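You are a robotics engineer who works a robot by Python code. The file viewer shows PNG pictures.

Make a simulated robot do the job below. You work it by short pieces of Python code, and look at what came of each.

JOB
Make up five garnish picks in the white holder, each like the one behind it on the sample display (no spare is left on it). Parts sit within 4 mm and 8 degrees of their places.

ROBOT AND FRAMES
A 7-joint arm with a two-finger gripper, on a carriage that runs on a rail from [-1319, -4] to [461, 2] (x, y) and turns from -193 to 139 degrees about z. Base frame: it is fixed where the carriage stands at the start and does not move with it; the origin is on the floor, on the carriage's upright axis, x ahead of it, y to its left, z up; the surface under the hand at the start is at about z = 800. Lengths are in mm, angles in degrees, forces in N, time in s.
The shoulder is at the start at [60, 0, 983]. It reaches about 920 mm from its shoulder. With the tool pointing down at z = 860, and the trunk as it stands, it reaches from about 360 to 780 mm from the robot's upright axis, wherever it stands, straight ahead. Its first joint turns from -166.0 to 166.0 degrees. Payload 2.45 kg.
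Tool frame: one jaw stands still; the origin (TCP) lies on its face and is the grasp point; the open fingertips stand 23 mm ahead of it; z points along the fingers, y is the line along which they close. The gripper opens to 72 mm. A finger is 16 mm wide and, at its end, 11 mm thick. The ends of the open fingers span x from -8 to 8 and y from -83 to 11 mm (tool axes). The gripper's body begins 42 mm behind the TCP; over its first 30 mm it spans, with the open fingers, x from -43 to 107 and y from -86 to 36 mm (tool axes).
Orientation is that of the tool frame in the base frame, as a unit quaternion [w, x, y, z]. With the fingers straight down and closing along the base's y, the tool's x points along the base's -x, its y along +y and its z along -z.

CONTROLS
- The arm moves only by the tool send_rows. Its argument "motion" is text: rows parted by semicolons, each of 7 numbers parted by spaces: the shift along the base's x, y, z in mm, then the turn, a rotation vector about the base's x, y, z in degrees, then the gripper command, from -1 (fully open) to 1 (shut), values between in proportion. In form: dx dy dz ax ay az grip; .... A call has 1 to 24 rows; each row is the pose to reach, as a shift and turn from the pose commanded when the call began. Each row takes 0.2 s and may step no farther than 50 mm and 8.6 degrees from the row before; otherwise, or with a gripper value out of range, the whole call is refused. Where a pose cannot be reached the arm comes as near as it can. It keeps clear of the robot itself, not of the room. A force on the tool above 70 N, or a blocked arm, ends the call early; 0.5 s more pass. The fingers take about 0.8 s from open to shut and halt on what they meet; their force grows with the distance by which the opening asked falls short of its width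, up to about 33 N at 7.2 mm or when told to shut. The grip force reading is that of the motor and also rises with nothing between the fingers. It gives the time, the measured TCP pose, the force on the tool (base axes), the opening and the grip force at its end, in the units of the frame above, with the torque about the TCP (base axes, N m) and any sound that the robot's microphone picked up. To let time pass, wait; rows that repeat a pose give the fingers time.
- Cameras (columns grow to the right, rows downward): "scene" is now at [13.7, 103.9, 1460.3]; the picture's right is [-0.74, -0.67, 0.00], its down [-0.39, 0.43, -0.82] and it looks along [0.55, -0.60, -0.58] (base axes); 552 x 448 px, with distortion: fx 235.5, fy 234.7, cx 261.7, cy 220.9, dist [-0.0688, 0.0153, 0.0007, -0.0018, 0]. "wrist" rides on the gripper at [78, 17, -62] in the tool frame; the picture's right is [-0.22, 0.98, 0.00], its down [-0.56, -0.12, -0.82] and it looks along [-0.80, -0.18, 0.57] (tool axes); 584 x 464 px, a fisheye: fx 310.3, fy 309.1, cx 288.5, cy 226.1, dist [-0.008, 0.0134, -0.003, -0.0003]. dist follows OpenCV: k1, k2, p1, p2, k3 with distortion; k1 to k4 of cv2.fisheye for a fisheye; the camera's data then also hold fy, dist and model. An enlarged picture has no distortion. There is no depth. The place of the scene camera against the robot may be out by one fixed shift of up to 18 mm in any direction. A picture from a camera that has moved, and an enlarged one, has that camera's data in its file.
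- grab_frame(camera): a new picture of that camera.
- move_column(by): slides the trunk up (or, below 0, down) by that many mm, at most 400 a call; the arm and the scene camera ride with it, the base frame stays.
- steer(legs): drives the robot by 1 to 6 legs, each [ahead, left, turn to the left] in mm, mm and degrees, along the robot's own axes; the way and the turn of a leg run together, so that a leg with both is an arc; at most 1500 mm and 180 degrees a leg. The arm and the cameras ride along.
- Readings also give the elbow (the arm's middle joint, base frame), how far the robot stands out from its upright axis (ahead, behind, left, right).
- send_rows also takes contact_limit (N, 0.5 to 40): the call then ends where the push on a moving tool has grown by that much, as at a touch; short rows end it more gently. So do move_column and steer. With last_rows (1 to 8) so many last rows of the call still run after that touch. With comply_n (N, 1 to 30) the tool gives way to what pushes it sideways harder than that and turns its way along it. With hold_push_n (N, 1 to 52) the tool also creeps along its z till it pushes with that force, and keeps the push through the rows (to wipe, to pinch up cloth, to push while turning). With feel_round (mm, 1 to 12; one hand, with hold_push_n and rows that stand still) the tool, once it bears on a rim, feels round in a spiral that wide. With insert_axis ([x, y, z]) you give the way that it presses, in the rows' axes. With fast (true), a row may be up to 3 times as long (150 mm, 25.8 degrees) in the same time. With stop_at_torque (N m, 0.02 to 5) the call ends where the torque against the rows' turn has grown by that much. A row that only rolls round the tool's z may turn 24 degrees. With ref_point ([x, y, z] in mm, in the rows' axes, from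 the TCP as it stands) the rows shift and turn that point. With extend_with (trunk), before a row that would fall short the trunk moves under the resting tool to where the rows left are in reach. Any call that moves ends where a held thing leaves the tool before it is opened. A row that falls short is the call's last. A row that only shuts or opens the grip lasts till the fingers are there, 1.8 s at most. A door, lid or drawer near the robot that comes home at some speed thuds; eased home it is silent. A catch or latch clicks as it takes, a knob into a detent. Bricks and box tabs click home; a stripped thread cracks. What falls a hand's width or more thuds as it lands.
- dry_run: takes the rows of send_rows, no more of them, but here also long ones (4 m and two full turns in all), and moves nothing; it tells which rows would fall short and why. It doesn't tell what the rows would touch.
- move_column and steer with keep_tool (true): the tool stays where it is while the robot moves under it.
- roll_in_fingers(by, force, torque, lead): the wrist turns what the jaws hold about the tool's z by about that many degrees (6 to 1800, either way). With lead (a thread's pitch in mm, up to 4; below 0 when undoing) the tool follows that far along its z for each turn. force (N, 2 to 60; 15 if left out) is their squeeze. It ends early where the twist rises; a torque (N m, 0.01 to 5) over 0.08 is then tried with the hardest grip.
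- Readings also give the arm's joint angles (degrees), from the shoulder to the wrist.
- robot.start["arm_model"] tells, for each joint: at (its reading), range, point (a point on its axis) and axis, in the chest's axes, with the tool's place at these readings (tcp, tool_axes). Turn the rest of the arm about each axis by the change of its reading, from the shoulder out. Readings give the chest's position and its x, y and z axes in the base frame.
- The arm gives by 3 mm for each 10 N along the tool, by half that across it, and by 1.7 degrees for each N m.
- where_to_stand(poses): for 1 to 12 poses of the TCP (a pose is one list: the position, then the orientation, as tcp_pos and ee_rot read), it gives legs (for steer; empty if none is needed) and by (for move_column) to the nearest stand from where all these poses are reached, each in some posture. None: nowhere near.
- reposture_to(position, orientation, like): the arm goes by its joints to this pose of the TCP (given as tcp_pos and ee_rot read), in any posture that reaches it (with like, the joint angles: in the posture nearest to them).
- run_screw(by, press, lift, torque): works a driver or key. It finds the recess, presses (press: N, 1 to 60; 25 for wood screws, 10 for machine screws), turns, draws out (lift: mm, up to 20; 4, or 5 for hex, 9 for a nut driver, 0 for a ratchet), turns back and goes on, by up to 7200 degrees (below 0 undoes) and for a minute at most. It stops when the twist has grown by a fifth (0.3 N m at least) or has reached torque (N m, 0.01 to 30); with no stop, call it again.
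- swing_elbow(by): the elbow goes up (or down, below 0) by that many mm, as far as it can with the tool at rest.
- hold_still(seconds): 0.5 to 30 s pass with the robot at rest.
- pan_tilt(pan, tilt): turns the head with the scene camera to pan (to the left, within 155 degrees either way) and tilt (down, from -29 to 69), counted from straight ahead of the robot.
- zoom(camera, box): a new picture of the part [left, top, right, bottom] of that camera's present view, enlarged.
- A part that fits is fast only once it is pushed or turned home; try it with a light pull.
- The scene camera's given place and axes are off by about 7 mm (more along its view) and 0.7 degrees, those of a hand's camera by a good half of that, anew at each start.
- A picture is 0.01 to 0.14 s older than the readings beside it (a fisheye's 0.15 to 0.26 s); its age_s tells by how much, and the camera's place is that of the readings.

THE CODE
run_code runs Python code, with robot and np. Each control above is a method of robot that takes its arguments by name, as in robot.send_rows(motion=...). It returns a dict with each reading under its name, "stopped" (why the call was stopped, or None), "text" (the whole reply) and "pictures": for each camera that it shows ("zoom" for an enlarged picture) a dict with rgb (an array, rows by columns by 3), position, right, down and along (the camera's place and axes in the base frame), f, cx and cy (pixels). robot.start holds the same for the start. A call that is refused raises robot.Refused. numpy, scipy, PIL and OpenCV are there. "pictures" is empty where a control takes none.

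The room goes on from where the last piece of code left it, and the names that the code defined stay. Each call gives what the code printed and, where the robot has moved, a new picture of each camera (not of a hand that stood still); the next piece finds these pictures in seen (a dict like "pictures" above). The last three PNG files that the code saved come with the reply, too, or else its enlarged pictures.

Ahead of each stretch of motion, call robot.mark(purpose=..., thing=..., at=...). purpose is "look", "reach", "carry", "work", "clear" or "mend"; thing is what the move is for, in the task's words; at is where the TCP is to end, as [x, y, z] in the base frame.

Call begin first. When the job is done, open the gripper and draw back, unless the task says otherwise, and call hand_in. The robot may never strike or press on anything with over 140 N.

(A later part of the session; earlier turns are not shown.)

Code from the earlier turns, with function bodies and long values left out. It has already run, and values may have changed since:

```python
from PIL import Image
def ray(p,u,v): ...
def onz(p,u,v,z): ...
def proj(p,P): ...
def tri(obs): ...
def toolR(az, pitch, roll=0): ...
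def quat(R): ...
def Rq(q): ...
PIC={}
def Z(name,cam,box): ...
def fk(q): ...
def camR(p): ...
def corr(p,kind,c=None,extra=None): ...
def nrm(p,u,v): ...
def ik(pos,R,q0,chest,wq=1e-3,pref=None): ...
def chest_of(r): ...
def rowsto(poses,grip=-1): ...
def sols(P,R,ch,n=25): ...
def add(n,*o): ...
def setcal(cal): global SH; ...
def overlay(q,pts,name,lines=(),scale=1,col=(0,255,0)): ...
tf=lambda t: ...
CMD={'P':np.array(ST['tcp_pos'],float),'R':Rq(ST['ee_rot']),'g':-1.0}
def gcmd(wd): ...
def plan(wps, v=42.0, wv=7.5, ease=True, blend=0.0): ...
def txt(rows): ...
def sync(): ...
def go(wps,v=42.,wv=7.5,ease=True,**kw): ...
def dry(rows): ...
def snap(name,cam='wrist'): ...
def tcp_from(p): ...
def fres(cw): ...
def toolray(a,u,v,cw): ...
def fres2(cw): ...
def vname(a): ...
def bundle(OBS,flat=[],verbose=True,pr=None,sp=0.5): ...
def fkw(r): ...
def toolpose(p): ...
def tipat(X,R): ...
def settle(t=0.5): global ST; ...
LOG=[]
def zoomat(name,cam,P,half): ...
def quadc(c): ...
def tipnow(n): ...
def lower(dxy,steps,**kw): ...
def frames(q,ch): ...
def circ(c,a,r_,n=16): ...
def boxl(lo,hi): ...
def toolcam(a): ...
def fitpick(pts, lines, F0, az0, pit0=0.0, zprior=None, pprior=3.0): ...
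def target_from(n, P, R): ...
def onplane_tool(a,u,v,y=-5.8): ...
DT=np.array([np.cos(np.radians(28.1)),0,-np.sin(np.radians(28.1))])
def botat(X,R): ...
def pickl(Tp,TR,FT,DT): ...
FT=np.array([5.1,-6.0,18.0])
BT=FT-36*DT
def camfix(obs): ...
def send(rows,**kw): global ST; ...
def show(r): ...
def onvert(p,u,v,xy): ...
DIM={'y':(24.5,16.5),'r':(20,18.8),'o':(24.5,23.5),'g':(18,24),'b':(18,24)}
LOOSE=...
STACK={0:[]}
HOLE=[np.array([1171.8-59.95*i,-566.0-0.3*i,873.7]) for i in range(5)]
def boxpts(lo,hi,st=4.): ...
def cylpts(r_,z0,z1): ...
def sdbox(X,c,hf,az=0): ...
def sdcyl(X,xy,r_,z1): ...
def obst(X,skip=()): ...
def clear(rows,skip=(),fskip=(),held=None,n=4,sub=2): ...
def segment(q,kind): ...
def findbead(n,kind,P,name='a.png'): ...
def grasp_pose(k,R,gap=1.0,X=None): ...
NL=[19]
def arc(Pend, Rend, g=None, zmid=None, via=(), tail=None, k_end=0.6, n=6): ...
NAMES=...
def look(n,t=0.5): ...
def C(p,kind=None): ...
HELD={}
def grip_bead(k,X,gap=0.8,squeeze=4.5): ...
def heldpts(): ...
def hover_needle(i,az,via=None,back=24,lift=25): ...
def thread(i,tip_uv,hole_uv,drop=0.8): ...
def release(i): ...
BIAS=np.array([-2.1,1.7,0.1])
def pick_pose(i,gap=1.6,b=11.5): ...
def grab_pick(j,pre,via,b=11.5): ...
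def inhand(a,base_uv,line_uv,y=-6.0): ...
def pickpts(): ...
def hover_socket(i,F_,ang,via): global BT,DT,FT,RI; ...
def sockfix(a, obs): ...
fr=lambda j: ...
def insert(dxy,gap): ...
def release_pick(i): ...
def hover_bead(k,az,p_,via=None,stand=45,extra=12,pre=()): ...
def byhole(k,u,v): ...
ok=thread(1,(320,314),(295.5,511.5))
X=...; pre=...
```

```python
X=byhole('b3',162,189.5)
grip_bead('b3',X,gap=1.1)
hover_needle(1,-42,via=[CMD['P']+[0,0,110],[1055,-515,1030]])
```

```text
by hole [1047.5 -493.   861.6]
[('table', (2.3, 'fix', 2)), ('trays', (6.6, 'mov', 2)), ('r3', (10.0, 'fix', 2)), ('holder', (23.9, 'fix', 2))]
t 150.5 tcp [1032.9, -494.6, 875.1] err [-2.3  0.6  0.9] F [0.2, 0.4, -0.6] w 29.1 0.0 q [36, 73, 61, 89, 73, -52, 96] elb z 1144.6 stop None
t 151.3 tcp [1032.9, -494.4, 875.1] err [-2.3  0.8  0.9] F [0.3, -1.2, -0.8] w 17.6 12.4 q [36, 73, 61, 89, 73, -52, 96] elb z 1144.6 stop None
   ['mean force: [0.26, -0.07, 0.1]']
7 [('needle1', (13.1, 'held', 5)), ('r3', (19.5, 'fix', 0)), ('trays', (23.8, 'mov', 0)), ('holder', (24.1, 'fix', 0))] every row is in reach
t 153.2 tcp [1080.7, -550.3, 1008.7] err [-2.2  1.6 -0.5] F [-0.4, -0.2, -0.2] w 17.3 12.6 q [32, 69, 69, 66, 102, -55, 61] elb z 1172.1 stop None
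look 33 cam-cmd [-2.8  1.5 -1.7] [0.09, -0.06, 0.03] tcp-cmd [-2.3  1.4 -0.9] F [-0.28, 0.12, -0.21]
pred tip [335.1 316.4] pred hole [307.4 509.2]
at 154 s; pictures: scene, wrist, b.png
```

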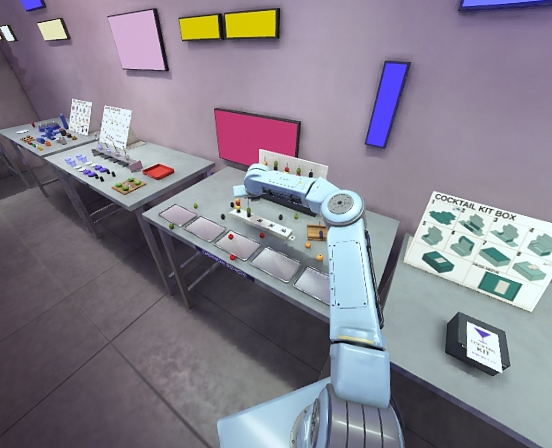

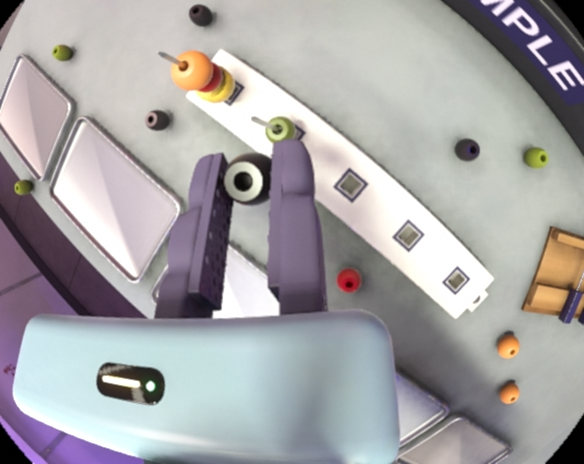

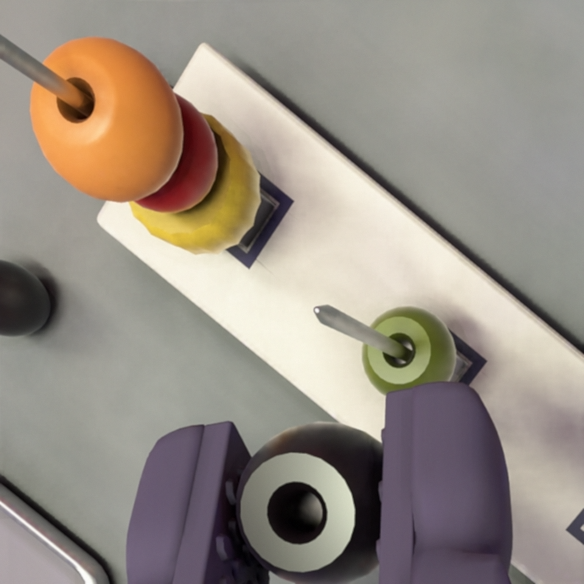

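```python
for az in(-45,-52,-60):
    R=toolR(az,47);print(az,clear([(grasp_pose('g4',R),R,gcmd(29))],fskip=('g4',),sub=1))
ok=thread(1,(316.5,310),(297.5,512.5))
if ok:
    pre=release(1)
    X,wd=hover_bead('g4',-56,47,pre=pre,extra=10,via=[pre[-1][0]+[-60,10,25],LOOSE['g4']+[-25,55,100]])
```

```text
-45 [('table', (2.4, 'fix', 0)), ('rack', (7.1, 'box', 0)), ('sample', (16.6, 'cam', 0)), ('holder', (25.7, 'slab', 0))]
-52 [('table', (2.4, 'fix', 0)), ('rack', (8.2, 'box', 0)), ('sample', (19.3, 'cam', 0)), ('holder', (27.4, 'slab', 0))]
-60 [('table', (2.4, 'fix', 0)), ('rack', (15.2, 'box', 0)), ('sample', (23.1, 'cam', 0)), ('b4', (27.5, 'mov', 0))]
tip [1114.4 -565.4  978.6] off [2.5 0.9] bead in hand [ -1.6 -10.   15.9] vs [-1.5 -8.8 16. ]
[('stack0', (24.5, 'mov', 0)), ('needle0', (34.3, 'mov', 0)), ('holder', (48.6, 'fix', 2)), ('table', (72.8, 'fix', 2))]
t 158.2 tcp [1101.3, -567.2, 945.2] err [-0.5  1.2  0.5] F [-0.3, -0.4, -0.1] w 17.3 12.8 q [28, 76, 67, 59, 98, -51, 59] elb z 1125.7 stop None
bead bottom 920.5 seat 919.3
t 158.7 tcp [1100.9, -567.4, 945.4] err [-0.9  1.   0.7] F [-0.5, -0.2, 0.6] w 29.1 0.0 q [28, 76, 67, 59, 98, -51, 59] elb z 1125.7 stop None
   ['mean force: [-0.27, -0.18, 0.19]']
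9 [('stack1', (4.1, 'mov', 0)), ('needle1', (9.1, 'mov', 0)), ('g4', (22.8, 'fix', 6)), ('rack', (33.8, 'fix', 6))] every row is in reach
t 161.0 tcp [910.0, -673.3, 906.3] err [-0.7 -0.2 -0.8] F [0.2, 0.7, 0.5] w 29.1 0.0 q [49, 74, 63, 74, 87, -45, 71] elb z 1137.3 stop None
look 34 cam-cmd [-3.  -1.2 -1. ] [-0.02, -0.21, 0.05] tcp-cmd [-0.5 -0.  -0.6] F [-0.06, 0.08, -0.3]
bead [ 943.3 -696.2  861.6] off [1.7 1.8] width 18.2
at 161 s; pictures: scene, wrist, a.png
```

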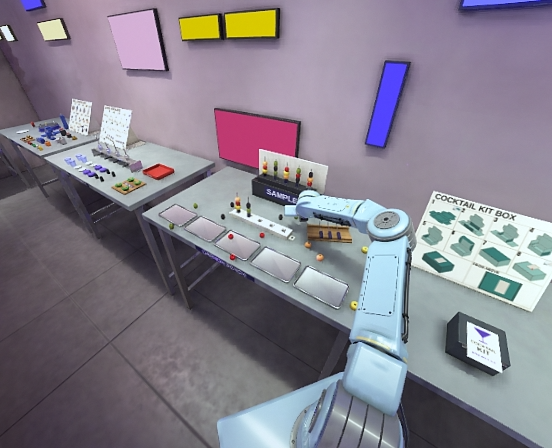

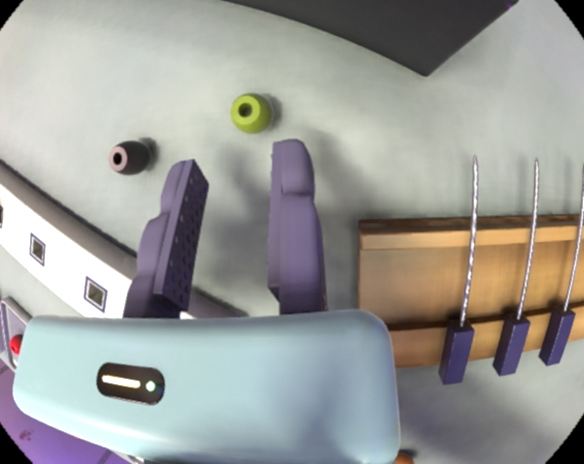

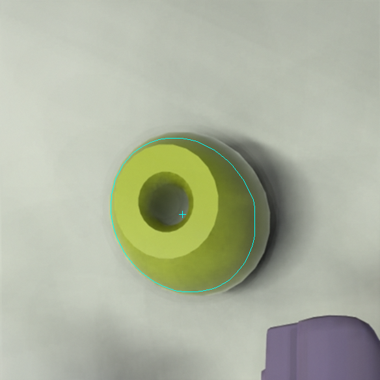

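```python
def release(i):
    k=HELD['k'];R=CMD['R'];P0=CMD['P'].copy();g=gcmd(DIM[k[0]][0]+10)
    robot.mark(purpose='clear',thing=NAMES[k[0]],at=(P0-R.apply([0,-2.5,36])).tolist())
    send([(P0,R,g)]);STACK[i].append(k[0])
    return [(P0-R.apply([0,-1.8,4]),R,g),(P0-R.apply([0,-3,16]),R,g),(P0-R.apply([3,-3,36]),R,g)]
X=byhole('g4',165.5,201.5)
grip_bead('g4',X,gap=1.1)
hover_needle(1,-42,via=[CMD['P']+[0,10,110],[1030,-560,1030]])
```

```text
by hole [ 942.1 -696.5  861.6]
[('table', (2.3, 'fix', 2)), ('rack', (12.9, 'box', 2)), ('sample', (20.8, 'cam', 2)), ('b4', (26.2, 'mov', 2))]
t 162.6 tcp [928.1, -695.1, 874.6] err [-1.8  0.8  0.4] F [0.6, 0.0, 0.0] w 29.1 0.1 q [45, 79, 62, 64, 89, -43, 65] elb z 1098.0 stop None
t 163.4 tcp [928.1, -694.9, 874.6] err [-1.8  1.   0.4] F [0.0, 0.5, 0.5] w 17.5 12.6 q [45, 79, 62, 64, 89, -43, 65] elb z 1098.0 stop None
   ['mean force: [-0.11, 0.03, -0.3]']
9 [('needle1', (13.1, 'held', 7)), ('sample', (23.1, 'cam', 0)), ('rack', (26.6, 'box', 0)), ('holder', (39.7, 'slab', 0))] every row is in reach
t 165.7 tcp [1081.2, -549.9, 1008.4] err [-1.8  2.  -0.8] F [-0.5, 0.1, 0.0] w 17.5 12.1 q [31, 69, 69, 66, 102, -54, 61] elb z 1177.0 stop None
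look 35 cam-cmd [-3.3  2.8 -1.5] [0.15, 0.03, 0.03] tcp-cmd [-1.5  2.1 -0.9] F [0.04, 0.09, -0.72]
pred tip [335.4 316.3] pred hole [307.8 509.2]
at 166 s; pictures: scene, wrist, b.png
```

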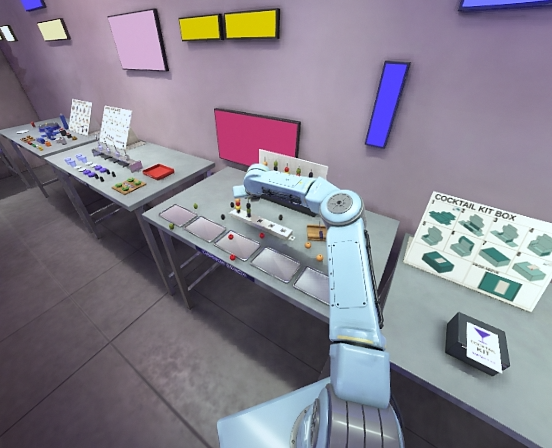

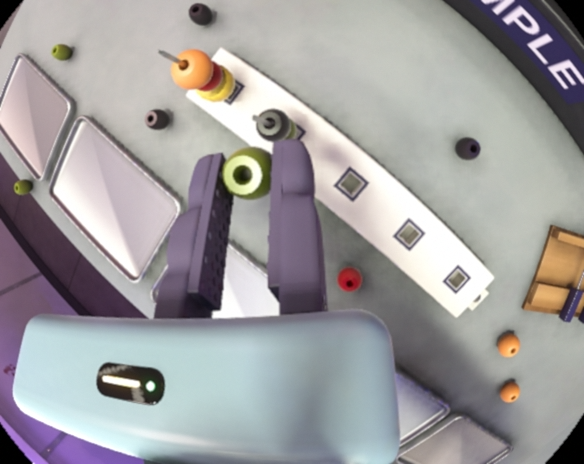

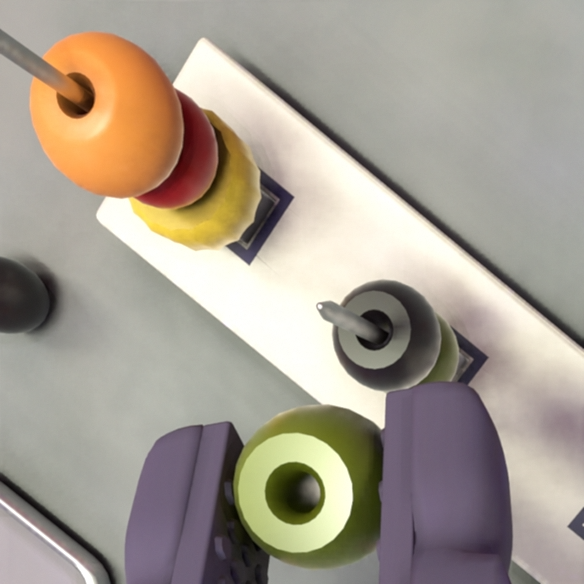

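```python
ok=thread(1,(319,305.5),(295.5,492.5))
if ok:
    pre=release(1)
    grab_pick(1,pre,[pre[-1][0]+[-80,20,25],[815,-590,985]],b=11.5)
```

```text
tip [1114.5 -566.   978.6] off [2.7 0.3] bead in hand [-0.1 -9.8 17.4] vs [-1.5 -8.8 16. ]
[('stack0', (25.9, 'mov', 2)), ('needle0', (35.3, 'mov', 0)), ('holder', (72.6, 'fix', 2)), ('table', (96.8, 'fix', 2))]
t 169.6 tcp [1098.6, -565.1, 967.9] err [-2.2  2.  -0.8] F [0.1, -0.2, -0.2] w 17.5 12.1 q [28, 74, 68, 59, 100, -53, 58] elb z 1137.9 stop None
bead bottom 943.2 seat 943.3
t 170.1 tcp [1098.6, -564.9, 967.9] err [-2.2  2.2 -0.8] F [0.0, 0.1, 0.4] w 28.3 0.0 q [28, 74, 68, 59, 100, -53, 58] elb z 1137.9 stop None
   ['mean force: [-0.06, -0.11, 0.1]']
16 [('needle1', (6.4, 'fix', 0)), ('p2', (12.4, 'fix', 15)), ('table', (15.3, 'fix', 15)), ('sample', (30.2, 'cam', 11))] every row is in reach
t 173.6 tcp [796.9, -655.9, 888.0] err [-0.1  1.8 -1.1] F [1.2, -0.1, -0.2] w 22.2 0.1 q [41, 85, 77, 31, 149, -123, 56] elb z 1074.4 stop None
t 174.4 tcp [797.0, -655.8, 888.3] err [-0.   1.9 -0.8] F [0.3, -0.2, 0.0] w 10.7 33.2 q [41, 85, 77, 31, 150, -123, 56] elb z 1070.3 stop None
   ['mean force: [0.33, -0.2, 0.33]']
look 36 cam-cmd [-1.3  0.1 -0.6] [0.1, 0.08, 0.22] tcp-cmd [-0.   1.9 -0.8] F [0.61, -0.52, 0.76]
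at 175 s; pictures: scene, wrist, a.png
```

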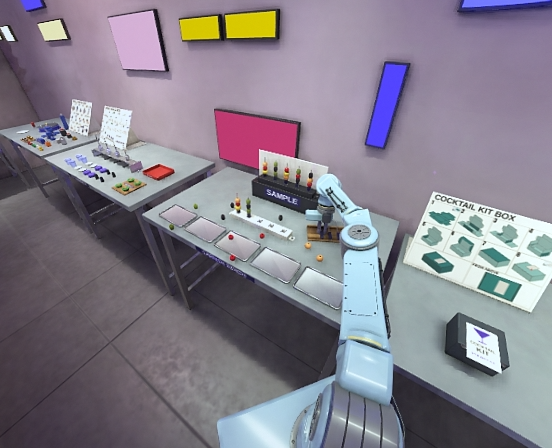

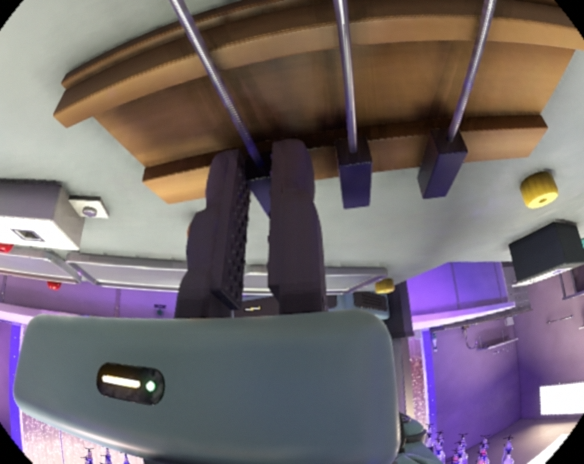

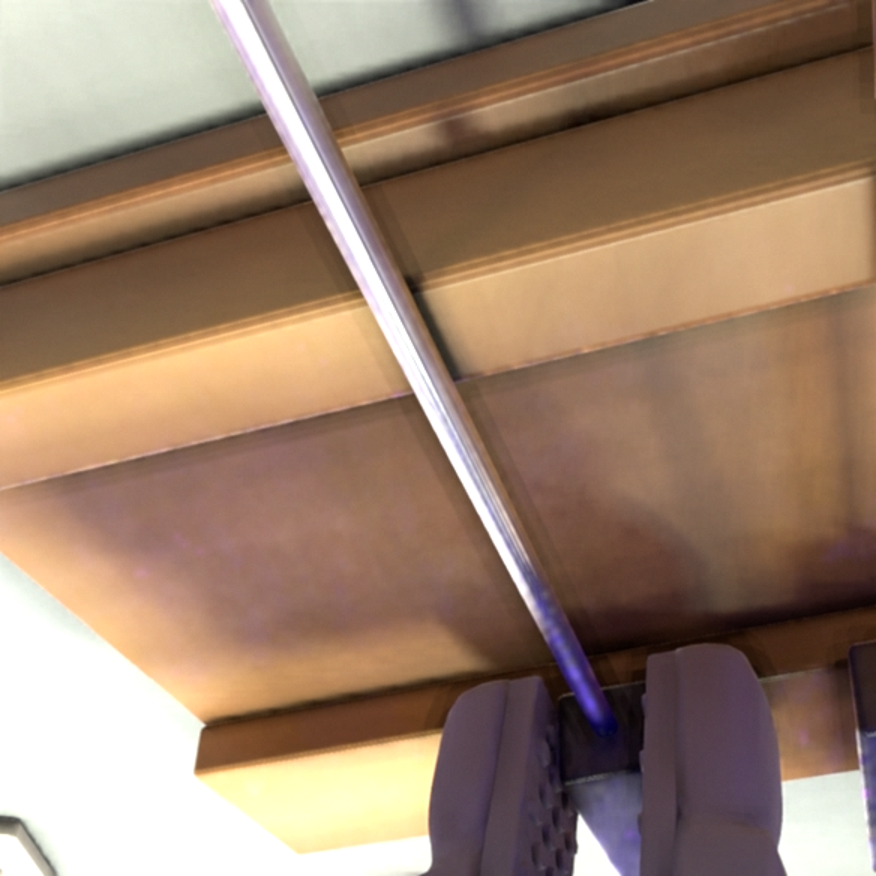

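```python
Q0,ang=inhand('w36a',(604/1.5,724/1.5),(241/1.5,0),-6.1)
hover_socket(2,Q0+[-0.2,0,0.4],11.7,[CMD['P']+[-5,50,110],[960,-500,1010],[1040,-530,980]])
q=Z('w%dn'%NL[0],'wrist',[130,10,330,210]);Image.fromarray(q['rgb']).crop((100,0,500,584)).save('a.png')
Image.fromarray(PIC['w%da'%NL[0]]['rgb']).crop((100,100,584,400)).save('b.png');Image.fromarray(PIC['s%da'%NL[0]]['rgb']).save('c.png')
```

```text
base [ 3.2 -6.1 18.3] angle 10.1 d 18.6 20.71 prior d 19.06
seated [('holder', (9.7, 'fix', 0)), ('trays', (10.3, 'box', 0)), ('table', (12.8, 'box', 0)), ('r2', (13.5, 'wrist', 0)), ('r3', (16.8, 'box', 0)), ('r1', (27.4, 'link', 0))]
19 [('holder', (3.3, 'held', 17)), ('p2', (12.7, 'fix', 0)), ('r3', (22.1, 'box', 17)), ('table', (25.3, 'held', 0))] every row is in reach
t 179.2 tcp [1046.0, -547.2, 914.7] err [-1.8  2.2  0.8] F [0.3, 0.2, -0.6] w 10.7 33.1 q [17, 77, 49, 71, 73, -103, 154] elb z 1107.0 stop None
look 37 cam-cmd [-2.8  0.5 -0.8] [-0.04, -0.11, 0.08] tcp-cmd [-2.   2.   0.9] F [-0.14, 0.12, -0.16]
{0: [-403.1, 358.7], 1: [-220.2, 333.2], 2: [-10.9, 304.2], 3: [230.8, 270.6], 4: [513.0, 231.4]}
at 180 s; pictures: scene, wrist, a.png, b.png, c.png
```

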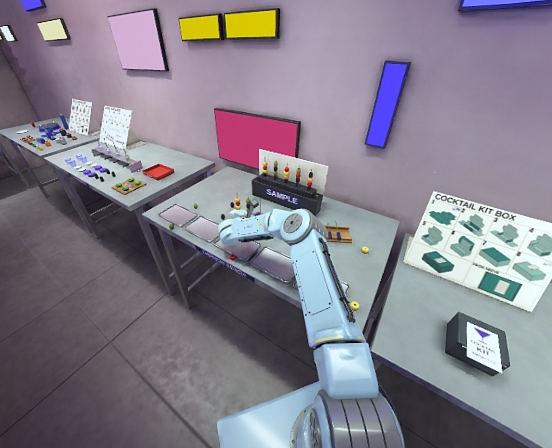

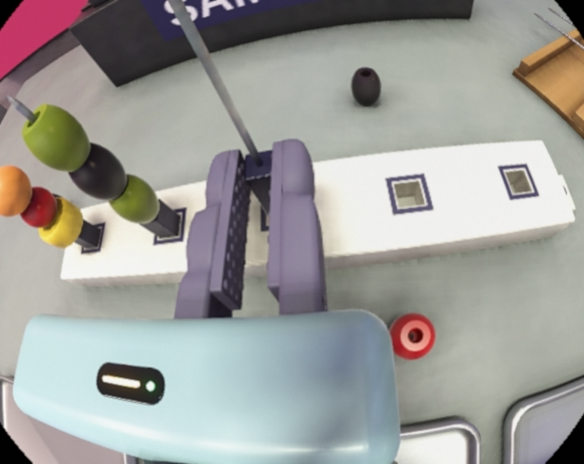

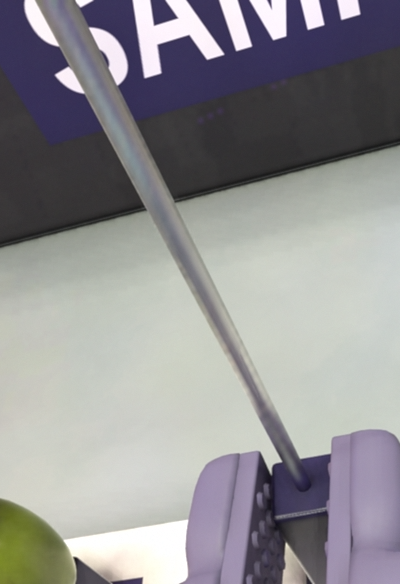

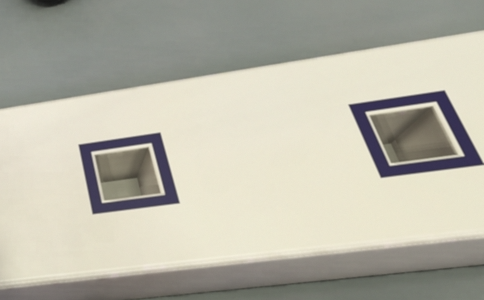

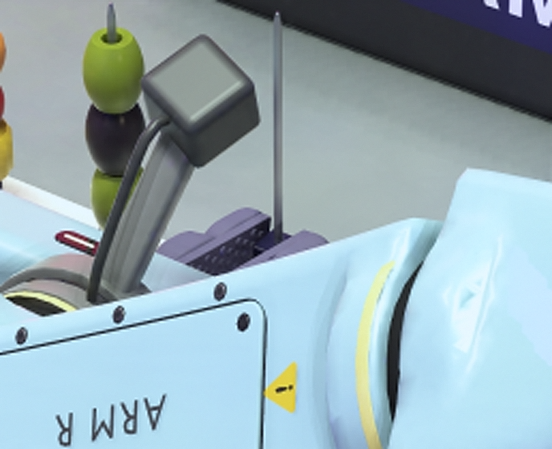

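```python
o=100
dfx=sockfix('w37a',[(3,(79+o,144.5+o),(1,-1)),(3,(160.5+o,132.5+o),(-1,-1)),(3,(180+o,203+o),(-1,1)),(3,(93+o,214+o),(1,1)),(4,(348.5+o,104+o),(1,-1)),(4,(444+o,90+o),(-1,-1)),(4,(381+o,178+o),(1,1))])
Q0,ang=inhand('w37n',(402.5,483),(155,0),-6.1)
Tp=CMD['P']+BIAS+dfx*0.45;TR=CMD['R'];print('bottom',(Tp+TR.apply(BT)-HOLE[2]).round(2).tolist())
print(proj(C('s37a'),[Tp+TR.apply(FT+84*DT),Tp+TR.apply(FT)]),proj(C('s37a'),np.r_[HOLE[1][:2],978.3]))
L=[l for l in LOG if l[0]==28][0];T8=L[1]+BIAS+[-.55,-.3,-1];print('before',proj(C('s28a'),[T8+L[2].apply(np.array([4.4,-6.1,18.1])+s_*DT) for s_ in(84,0)]),'seen',(267,20),(278,241))
```

```text
true-minus-assumed [-1.22, -1.15, -1.45, 9.6] rms 0.06
base [ 3.3 -6.1 18.2] angle 11.0 d 18.47 19.65 prior d 43.91
bottom [-0.55, -0.52, 2.85]
[[276.6  11. ]
 [278.4 240.3]] [[113.9   3.4]]
before [[268.7  16. ]
 [278.5 242.3]] seen (267, 20) (278, 241)
at 180 s; pictures: none, as the robot has not moved
```

```python
dep=insert((0.5,0.35),2.8)
if dep>13:
    pre=release_pick(2)
    X,wd=hover_bead('o2',-58,47,pre=pre,extra=10,via=[pre[-1][0]+[-60,40,60],LOOSE['o2']+[-15,60,95]])
```

```text
t 182.7 tcp [1047.1, -547.8, 895.3] err [-1.2  1.2  0.4] F [1.2, 0.4, 2.7] w 10.7 32.7 q [17, 79, 48, 70, 72, -103, 155] elb z 1094.2 stop None
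depth 16.2 F [1.2, 0.4, 2.7] [-0.04, 0.0, 0.0]
t 183.3 tcp [1047.1, -547.8, 895.0] err [-1.2  1.2 -0.7] F [-0.1, -0.7, -0.7] w 24.8 0.0 q [17, 79, 48, 70, 72, -103, 155] elb z 1094.2 stop None
12 [('o2', (22.0, 'fix', 8)), ('o3', (28.0, 'fix', 8)), ('needle2', (31.9, 'mov', 0)), ('table', (35.0, 'fix', 8))] every row is in reach
t 186.2 tcp [780.4, -531.5, 908.6] err [-0.6  1.4  1.7] F [-0.4, 0.0, 0.3] w 35.0 0.0 q [69, 65, 66, 119, 65, -56, 110] elb z 1200.2 stop None
look 38 cam-cmd [-2.8  0.6 -1.4] [-0.35, 0.14, -0.01] tcp-cmd [-0.4  1.4  1.8] F [0.43, 0.53, -0.05]
bead [ 815.4 -556.3  861.4] off [2.  1.1] width 24.9
at 187 s; pictures: scene, wrist, a.png
```

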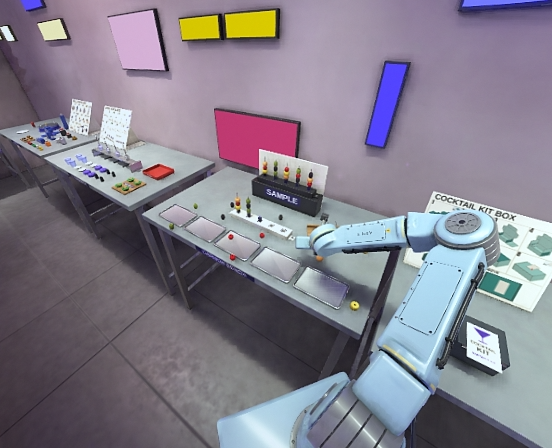

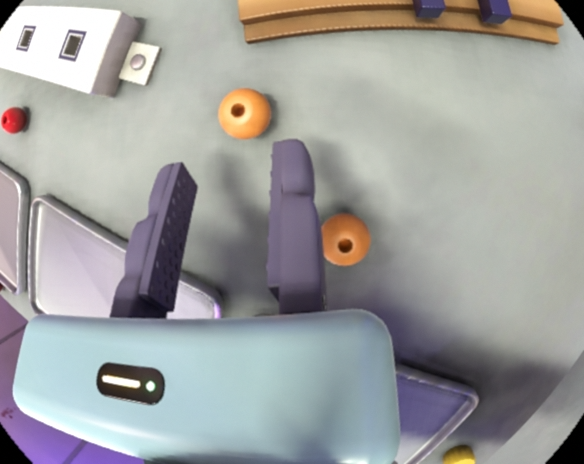

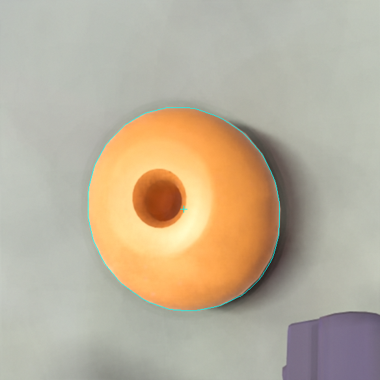

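```python
grip_bead('o2',X+[0,0,0.3],gap=0.8)
hover_needle(2,-45,via=[CMD['P']+[0,0,110],[960,-520,1030]])
```

```text
[('table', (2.4, 'fix', 2)), ('o3', (2.6, 'box', 2)), ('rack', (21.5, 'fix', 2)), ('trays', (35.3, 'slab', 2))]
t 187.6 tcp [799.1, -555.9, 874.1] err [-2.1  0.7 -0.2] F [0.4, 0.3, -0.1] w 35.0 0.0 q [65, 69, 63, 112, 62, -55, 108] elb z 1169.7 stop None
t 188.4 tcp [799.0, -555.8, 874.2] err [-2.2  0.8 -0.1] F [0.0, 0.2, 0.4] w 23.5 16.0 q [65, 69, 63, 112, 62, -55, 108] elb z 1173.7 stop None
   ['mean force: [-0.08, 0.13, 0.15]']
10 [('needle2', (11.4, 'held', 8)), ('o3', (18.2, 'box', 0)), ('rack', (23.3, 'fix', 0)), ('trays', (46.3, 'box', 0))] every row is in reach
t 190.9 tcp [1020.1, -550.1, 1008.1] err [-1.7  2.6 -0.9] F [-0.6, 0.2, 0.0] w 23.5 15.5 q [40, 64, 68, 79, 98, -53, 71] elb z 1205.7 stop None
look 39 cam-cmd [-4.   1.6 -1.8] [0.31, 0.1, -0.03] tcp-cmd [-1.9  2.5 -0.6] F [0.35, 0.21, -0.14]
pred tip [313.9 320.2] pred hole [282.5 513.1]
at 191 s; pictures: scene, wrist, b.png
```

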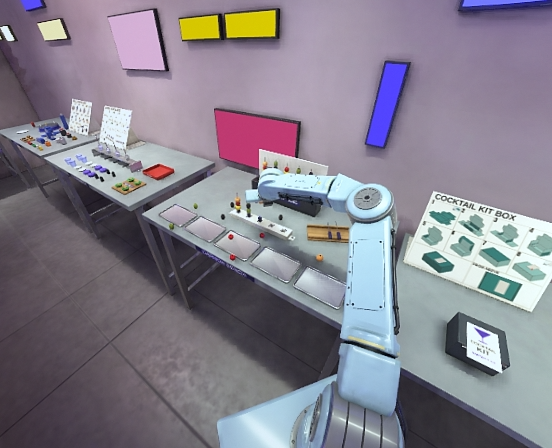

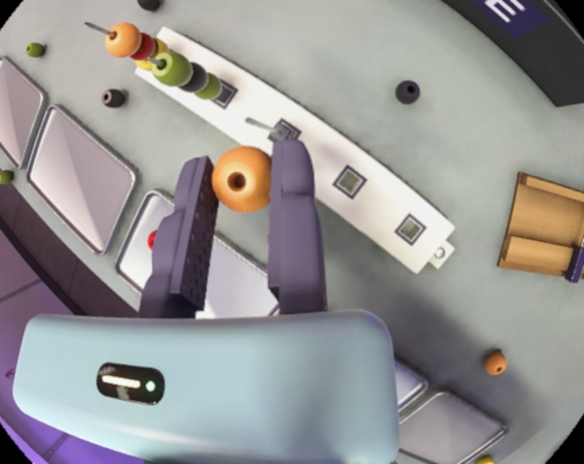

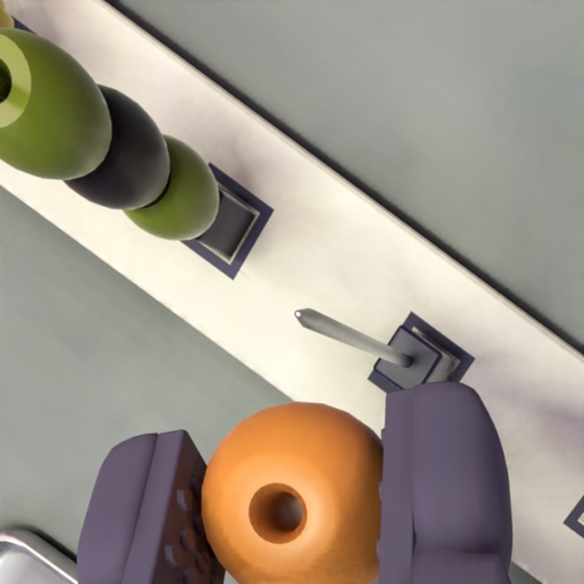

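```python
ok=thread(2,(297.5,314),(277.5,513))
if ok:
    pre=release(2)
    X,wd=hover_bead('y1',-66,45,pre=pre,extra=10,via=[pre[-1][0]+[-110,10,40],LOOSE['y1']+[10,65,110]])
```

```text
tip [1054.2 -566.   978.6] off [2.3 0.6] bead in hand [ -1.4 -12.3  16.1] vs [ -1.5 -11.8  16. ]
[('stack1', (22.9, 'mov', 0)), ('holder', (24.4, 'fix', 2)), ('needle1', (32.7, 'mov', 0)), ('table', (48.6, 'fix', 2))]
t 196.7 tcp [1037.8, -568.4, 922.4] err [-1.7  1.3  1.9] F [-0.4, 0.1, 0.5] w 23.5 16.1 q [36, 73, 64, 74, 88, -48, 73] elb z 1143.5 stop None
bead bottom 897.9 seat 895.3
t 197.2 tcp [1037.8, -568.3, 922.5] err [-1.7  1.4  2. ] F [-0.7, 0.3, 0.7] w 34.4 0.1 q [36, 73, 64, 74, 88, -48, 73] elb z 1143.5 stop None
   ['mean force: [-0.01, -0.02, 0.11]']
16 [('stack2', (20.3, 'mov', 0)), ('needle2', (21.3, 'mov', 0)), ('y1', (26.0, 'fix', 12)), ('table', (33.3, 'mov', 12))] every row is in reach
t 200.9 tcp [584.1, -627.1, 905.1] err [-2.1  2.8  0.3] F [-0.2, 0.8, 0.1] w 35.7 0.0 q [91, 66, 64, 112, 61, -38, 90] elb z 1199.0 stop None
look 40 cam-cmd [-2.7  1.6 -0.8] [0.05, 0.13, 0.27] tcp-cmd [-1.7  2.9  0.4] F [-0.44, -0.23, -0.23]
bead [ 617.7 -660.8  857.9] off [ 1.7 -0.4] width 27.4
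at 201 s; pictures: scene, wrist, a.png
```

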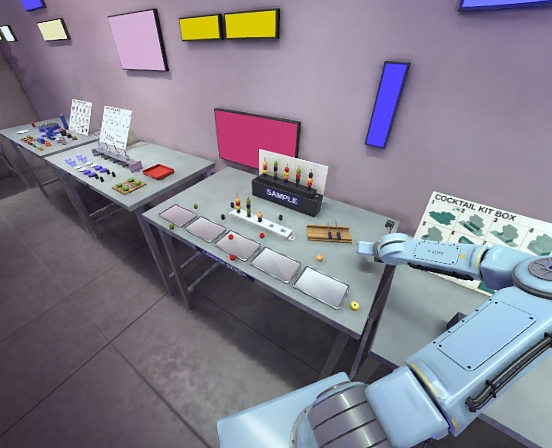

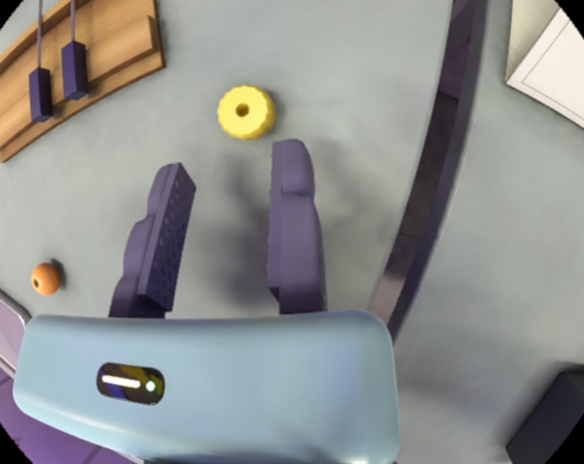

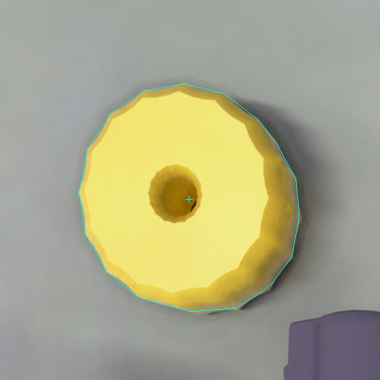

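```python
X=byhole('y1',176,193.5)
grip_bead('y1',X,gap=1.1)
hover_needle(2,-45,via=[CMD['P']+[10,10,120],[920,-510,1030]])
```

```text
by hole [ 616.7 -660.3  857.9]
[('table', (1.4, 'fix', 2)), ('rack', (24.7, 'mov', 2)), ('y1', (43.3, 'slab', 2)), ('p3', (62.0, 'mov', 2))]
t 202.5 tcp [601.4, -656.9, 873.3] err [-0.2  1.2  0.3] F [-0.1, -0.4, 0.2] w 35.7 0.1 q [87, 71, 62, 105, 60, -38, 88] elb z 1160.7 stop None
t 203.3 tcp [601.5, -656.9, 873.2] err [-0.1  1.2  0.2] F [-0.8, 0.9, -0.7] w 25.1 15.7 q [87, 71, 62, 105, 60, -38, 88] elb z 1160.7 stop None
   ['mean force: [0.29, -0.08, 0.35]']
14 [('needle2', (11.0, 'held', 12)), ('rack', (31.3, 'mov', 0)), ('stack1', (53.5, 'mov', 12)), ('needle1', (56.9, 'mov', 12))] every row is in reach
t 206.6 tcp [1020.4, -551.4, 1008.5] err [-0.3  1.4  0.5] F [-0.3, 0.6, 0.6] w 25.1 15.7 q [40, 63, 65, 81, 95, -48, 73] elb z 1213.1 stop None
look 41 cam-cmd [-1.9  1.2 -1.2] [0.12, 0.07, -0.13] tcp-cmd [-0.1  1.9  0.8] F [-0.02, 0.11, -0.22]
pred tip [309. 324.] pred hole [291.6 505.8]
at 207 s; pictures: scene, wrist, b.png
```

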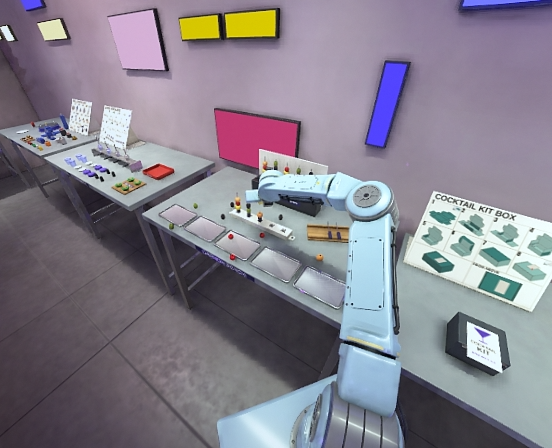

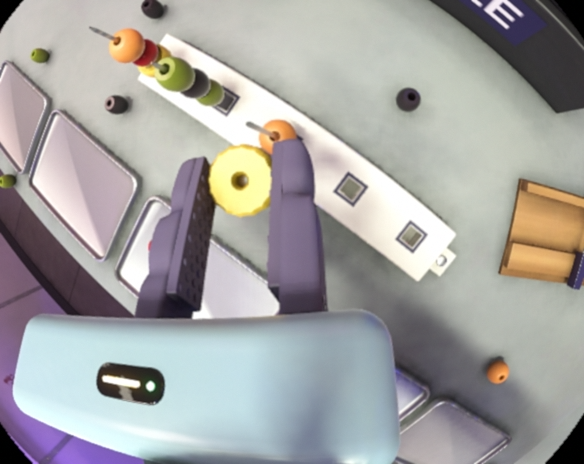

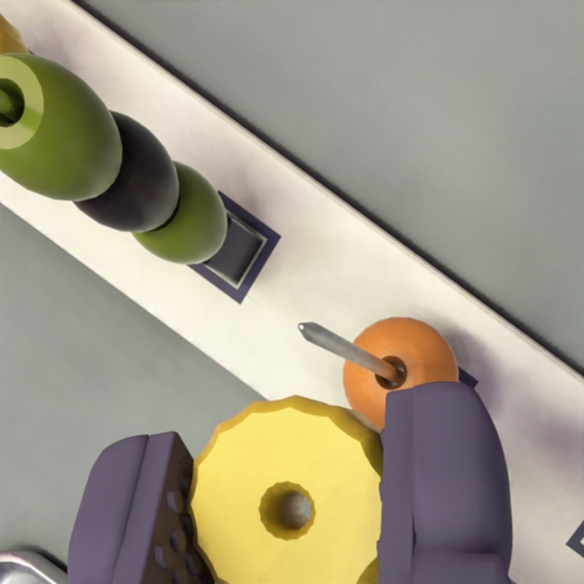

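```python
ok=thread(2,(301,326.5),(288,510.5))
if ok:
    pre=release(2)
    X,wd=hover_bead('r3',-46,47,pre=pre,extra=10,via=[pre[-1][0]+[-25,25,10],LOOSE['r3']+[-35,30,75]])
```

```text
tip [1052.6 -565.7  978.6] off [0.7 0.9] bead in hand [ -3.6 -13.1  17.9] vs [ -3.3 -12.6  18.2]
[('stack1', (23.1, 'mov', 0)), ('needle1', (32.9, 'mov', 0)), ('holder', (47.2, 'fix', 2)), ('table', (71.4, 'fix', 2))]
t 211.6 tcp [1036.4, -569.2, 942.6] err [-1.7  0.6 -0.4] F [0.0, 0.5, 0.4] w 25.1 15.8 q [36, 70, 62, 76, 88, -45, 75] elb z 1167.1 stop None
bead bottom 919.1 seat 918.8
t 212.1 tcp [1036.4, -569.4, 942.7] err [-1.7  0.4 -0.3] F [-0.5, -0.1, -0.1] w 35.6 0.0 q [36, 70, 62, 76, 88, -45, 75] elb z 1167.1 stop None
   ['mean force: [0.45, 0.16, -0.27]']
7 [('trays', (24.9, 'mov', 3)), ('stack2', (25.5, 'fix', 0)), ('r3', (25.9, 'fix', 3)), ('needle2', (25.9, 'fix', 0))] every row is in reach
t 213.9 tcp [963.3, -484.8, 906.7] err [0.5 1.5 0.1] F [-0.7, 0.0, 0.5] w 30.9 0.1 q [44, 65, 61, 103, 72, -51, 103] elb z 1194.7 stop None
look 42 cam-cmd [-0.9  0.8 -1.5] [0.11, 0.12, 0.03] tcp-cmd [0.5 1.5 0.3] F [-0.01, 0.13, 0.28]
bead [ 999.5 -504.1  859. ] off [0.8 0.4] width 21.0
at 214 s; pictures: scene, wrist, a.png
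```

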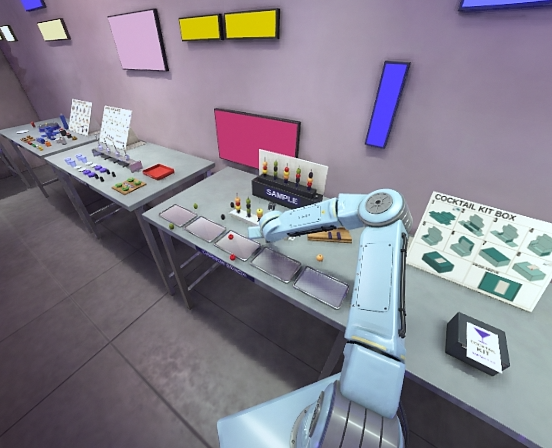

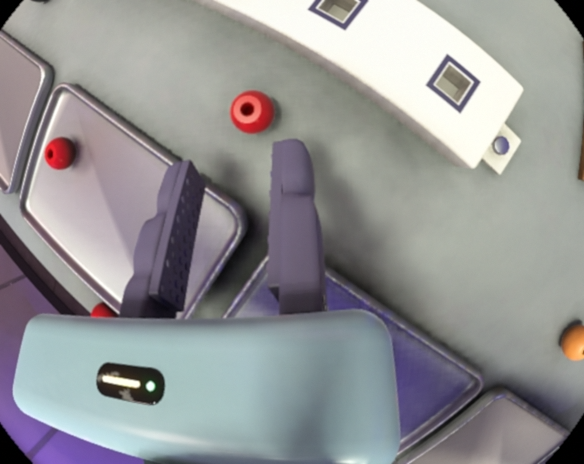

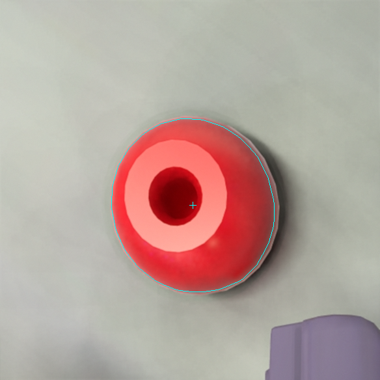

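```python
X=byhole('r3',175,196)
grip_bead('r3',X,gap=1.1)
hover_needle(2,-45,via=[CMD['P']+[0,0,110],[1000,-520,1030]])
```

```text
by hole [ 999.1 -504.1  859. ]
[('table', (1.8, 'fix', 2)), ('holder', (12.4, 'fix', 2)), ('trays', (12.7, 'mov', 2)), ('r3', (43.8, 'slab', 2))]
t 215.4 tcp [984.8, -503.3, 874.7] err [-1.   3.2  1. ] F [0.0, 1.2, 0.7] w 30.9 0.0 q [41, 70, 59, 96, 70, -49, 100] elb z 1166.1 stop None
t 216.2 tcp [985.0, -503.4, 874.5] err [-0.8  3.1  0.8] F [-1.0, -0.2, -1.1] w 19.8 15.9 q [41, 70, 59, 96, 70, -49, 100] elb z 1166.1 stop None
   ['mean force: [-0.23, -0.09, 0.25]']
7 [('needle2', (12.5, 'held', 5)), ('holder', (12.7, 'fix', 0)), ('trays', (30.2, 'box', 0)), ('stack2', (49.0, 'held', 5))] every row is in reach
t 218.1 tcp [1021.7, -549.9, 1007.8] err [-1.2  1.3 -1. ] F [-0.1, -0.1, 0.5] w 19.8 15.6 q [39, 62, 64, 79, 100, -50, 70] elb z 1216.0 stop None
look 43 cam-cmd [-2.7  1.1 -1. ] [0.17, 0.16, -0.01] tcp-cmd [-1.4  1.4 -1.1] F [0.06, -0.02, -0.31]
pred tip [326.1 315.3] pred hole [308.7 505.2]
at 219 s; pictures: scene, wrist, b.png
```

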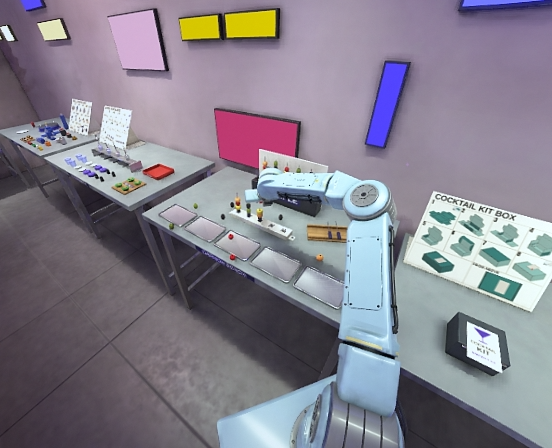

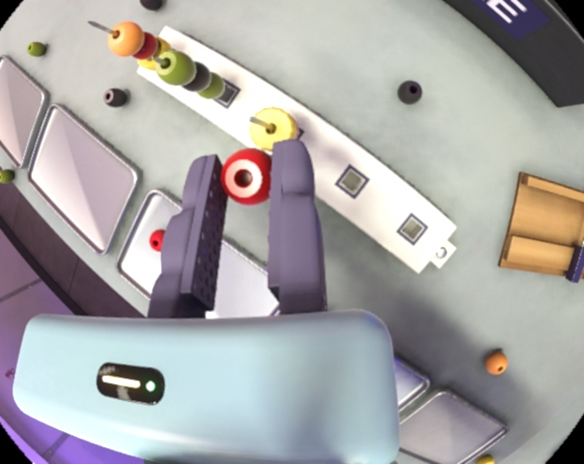

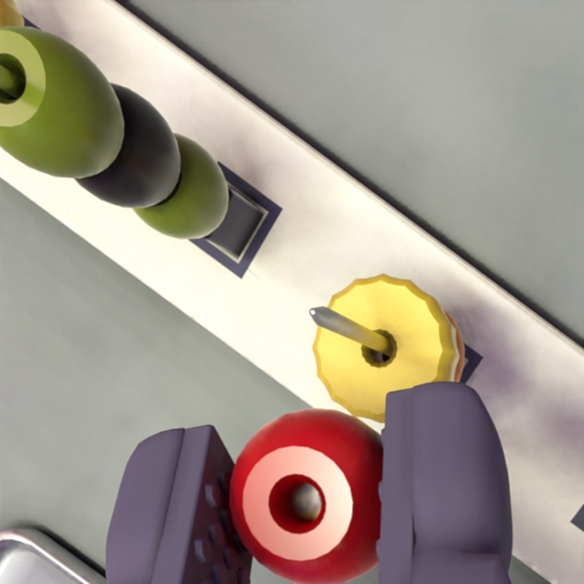

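```python
ok=thread(2,(312.5,312),(297.5,503.5))
if ok: pre=release(2)
STACK[3]=[]
for az,p_ in[(-25,50),(-15,50),(-5,50),(-15,42),(-5,42),(5,50)]:
    R=toolR(az,p_);P=grasp_pose('b4',R);Wc=P-R.apply([0,0,181.6]);print('b4',az,p_,round(np.linalg.norm(Wc-[505,-35,1044])),clear([(P,R,gcmd(29))],fskip=('b4',),sub=1,n=4))
for az,p_ in[(-20,25),(-20,30),(-10,25),(-28,27)]:
    R=toolR(az,p_);P=grasp_pose('g1',R)+[0,0,4];Wc=P-R.apply([0,0,181.6]);print('g1',az,p_,round(np.linalg.norm(Wc-[505,-35,1044])),Wc,clear([(P,R,gcmd(29))],fskip=('g1',),sub=1,n=4))
for az,p_ in[(-34,45),(-28,42),(-40,42)]:
    R=toolR(az,p_);P=grasp_pose('b1',R);Wc=P-R.apply([0,0,181.6]);print('b1',az,p_,round(np.linalg.norm(Wc-[505,-35,1044])),clear([(P,R,gcmd(29))],fskip=('b1',),sub=1,n=4))
STACK.pop(3)
```

```text
tip [1053.7 -565.9  978.6] off [1.8 0.7] bead in hand [ -2.4 -11.2  18. ] vs [-2.7 -9.9 17.7]
[('stack1', (24.7, 'mov', 0)), ('needle1', (34.5, 'mov', 0)), ('holder', (64.2, 'fix', 2)), ('stack0', (84.7, 'mov', 1))]
t 222.3 tcp [1039.1, -567.1, 960.7] err [-1.   1.1  0.4] F [0.3, 0.1, -1.1] w 19.8 15.6 q [36, 68, 62, 74, 96, -47, 69] elb z 1176.9 stop None
bead bottom 936.4 seat 935.3
t 222.9 tcp [1039.1, -567.1, 960.7] err [-1.   1.1  0.4] F [0.0, -0.1, -0.1] w 31.0 0.0 q [36, 68, 62, 74, 96, -47, 69] elb z 1176.9 stop None
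   ['mean force: [-0.21, -0.05, -0.06]']
b4 -25 50 685 [('stack3', (1.4, 'slab', 0)), ('needle3', (1.6, 'slab', 0)), ('table', (2.5, 'fix', 0)), ('holder', (20.3, 'slab', 0))]
b4 -15 50 700 [('table', (2.5, 'fix', 0)), ('needle3', (7.6, 'slab', 0)), ('stack3', (11.9, 'slab', 0)), ('holder', (20.3, 'slab', 0))]
b4 -5 50 718 [('table', (2.5, 'fix', 0)), ('needle3', (13.4, 'slab', 0)), ('holder', (20.3, 'slab', 0)), ('stack3', (21.8, 'slab', 0))]
b4 -15 42 687 [('table', (2.5, 'fix', 0)), ('needle3', (7.7, 'slab', 0)), ('stack3', (11.8, 'slab', 0)), ('holder', (12.9, 'slab', 0))]
b4 -5 42 708 [('table', (2.5, 'fix', 0)), ('holder', (12.9, 'slab', 0)), ('needle3', (18.7, 'slab', 0)), ('stack3', (23.0, 'slab', 0))]
b4 5 50 738 [('table', (2.5, 'fix', 0)), ('holder', (20.3, 'slab', 0)), ('needle3', (24.9, 'slab', 0)), ('stack3', (31.0, 'slab', 0))]
g1 -20 25 729 [1186.6 -276.4  950.5] [('trays', (-2.8, 'fix', 0)), ('table', (2.9, 'box', 0)), ('g1', (46.1, 'slab', 0)), ('r1', (122.0, 'wrist', 0))]
g1 -20 30 735 [1194.1 -279.2  965.7] [('trays', (-3.1, 'fix', 0)), ('table', (6.9, 'fix', 0)), ('g1', (45.8, 'slab', 0)), ('r1', (130.7, 'wrist', 0))]
g1 -10 25 734 [1180.3 -306.9  950.5] [('trays', (-6.5, 'box', 0)), ('table', (2.9, 'box', 0)), ('g1', (46.1, 'slab', 0)), ('r1', (96.6, 'wrist', 0))]
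g1 -28 27 732 [1198.1 -254.5  956.6] [('trays', (-3.0, 'fix', 0)), ('table', (5.4, 'box', 0)), ('g1', (45.9, 'slab', 0)), ('g2', (140.2, 'fix', 0))]
b1 -34 45 718 [('table', (2.5, 'fix', 0)), ('trays', (13.4, 'mov', 0)), ('holder', (15.8, 'fix', 0)), ('stack0', (26.0, 'slab', 0))]
b1 -28 42 713 [('table', (2.5, 'fix', 0)), ('trays', (11.2, 'box', 0)), ('holder', (15.4, 'fix', 0)), ('stack0', (22.8, 'slab', 0))]
b1 -40 42 711 [('table', (2.5, 'fix', 0)), ('trays', (10.0, 'box', 0)), ('holder', (15.0, 'fix', 0)), ('stack0', (24.2, 'cam', 0))]
at 223 s; pictures: scene, wrist
```

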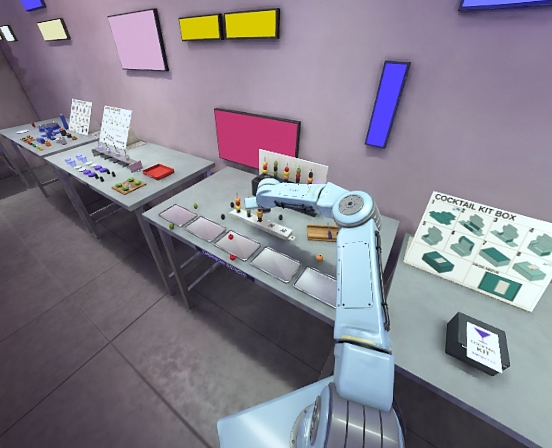

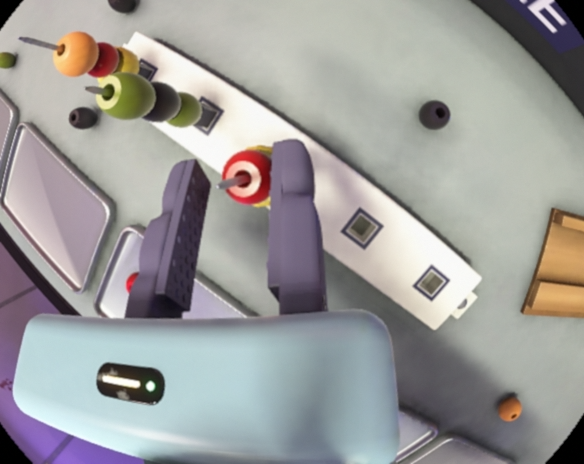

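```python
grab_pick(2,pre,[pre[-1][0]+[-70,15,25],[785,-605,985]],b=12)
```

```text
16 [('needle2', (7.9, 'fix', 0)), ('p3', (12.4, 'fix', 15)), ('table', (15.3, 'fix', 15)), ('needle1', (28.7, 'mov', 0))] every row is in reach
t 226.8 tcp [764.6, -672.3, 888.7] err [-0.6  2.1 -0.4] F [0.6, -0.8, 0.2] w 21.7 0.1 q [43, 85, 78, 29, 148, -124, 53] elb z 1068.1 stop None
t 227.5 tcp [764.5, -672.2, 888.7] err [-0.7  2.2 -0.4] F [-0.5, -0.1, 1.2] w 10.7 32.9 q [43, 85, 78, 29, 148, -124, 53] elb z 1068.1 stop None
   ['mean force: [0.0, -0.18, -0.05]']
look 44 cam-cmd [-1.7  1.1 -1. ] [-0.04, 0.03, -0.0] tcp-cmd [-0.7  2.2 -0.4] F [0.19, -0.05, 0.25]
at 228 s; pictures: scene, wrist, a.png
```

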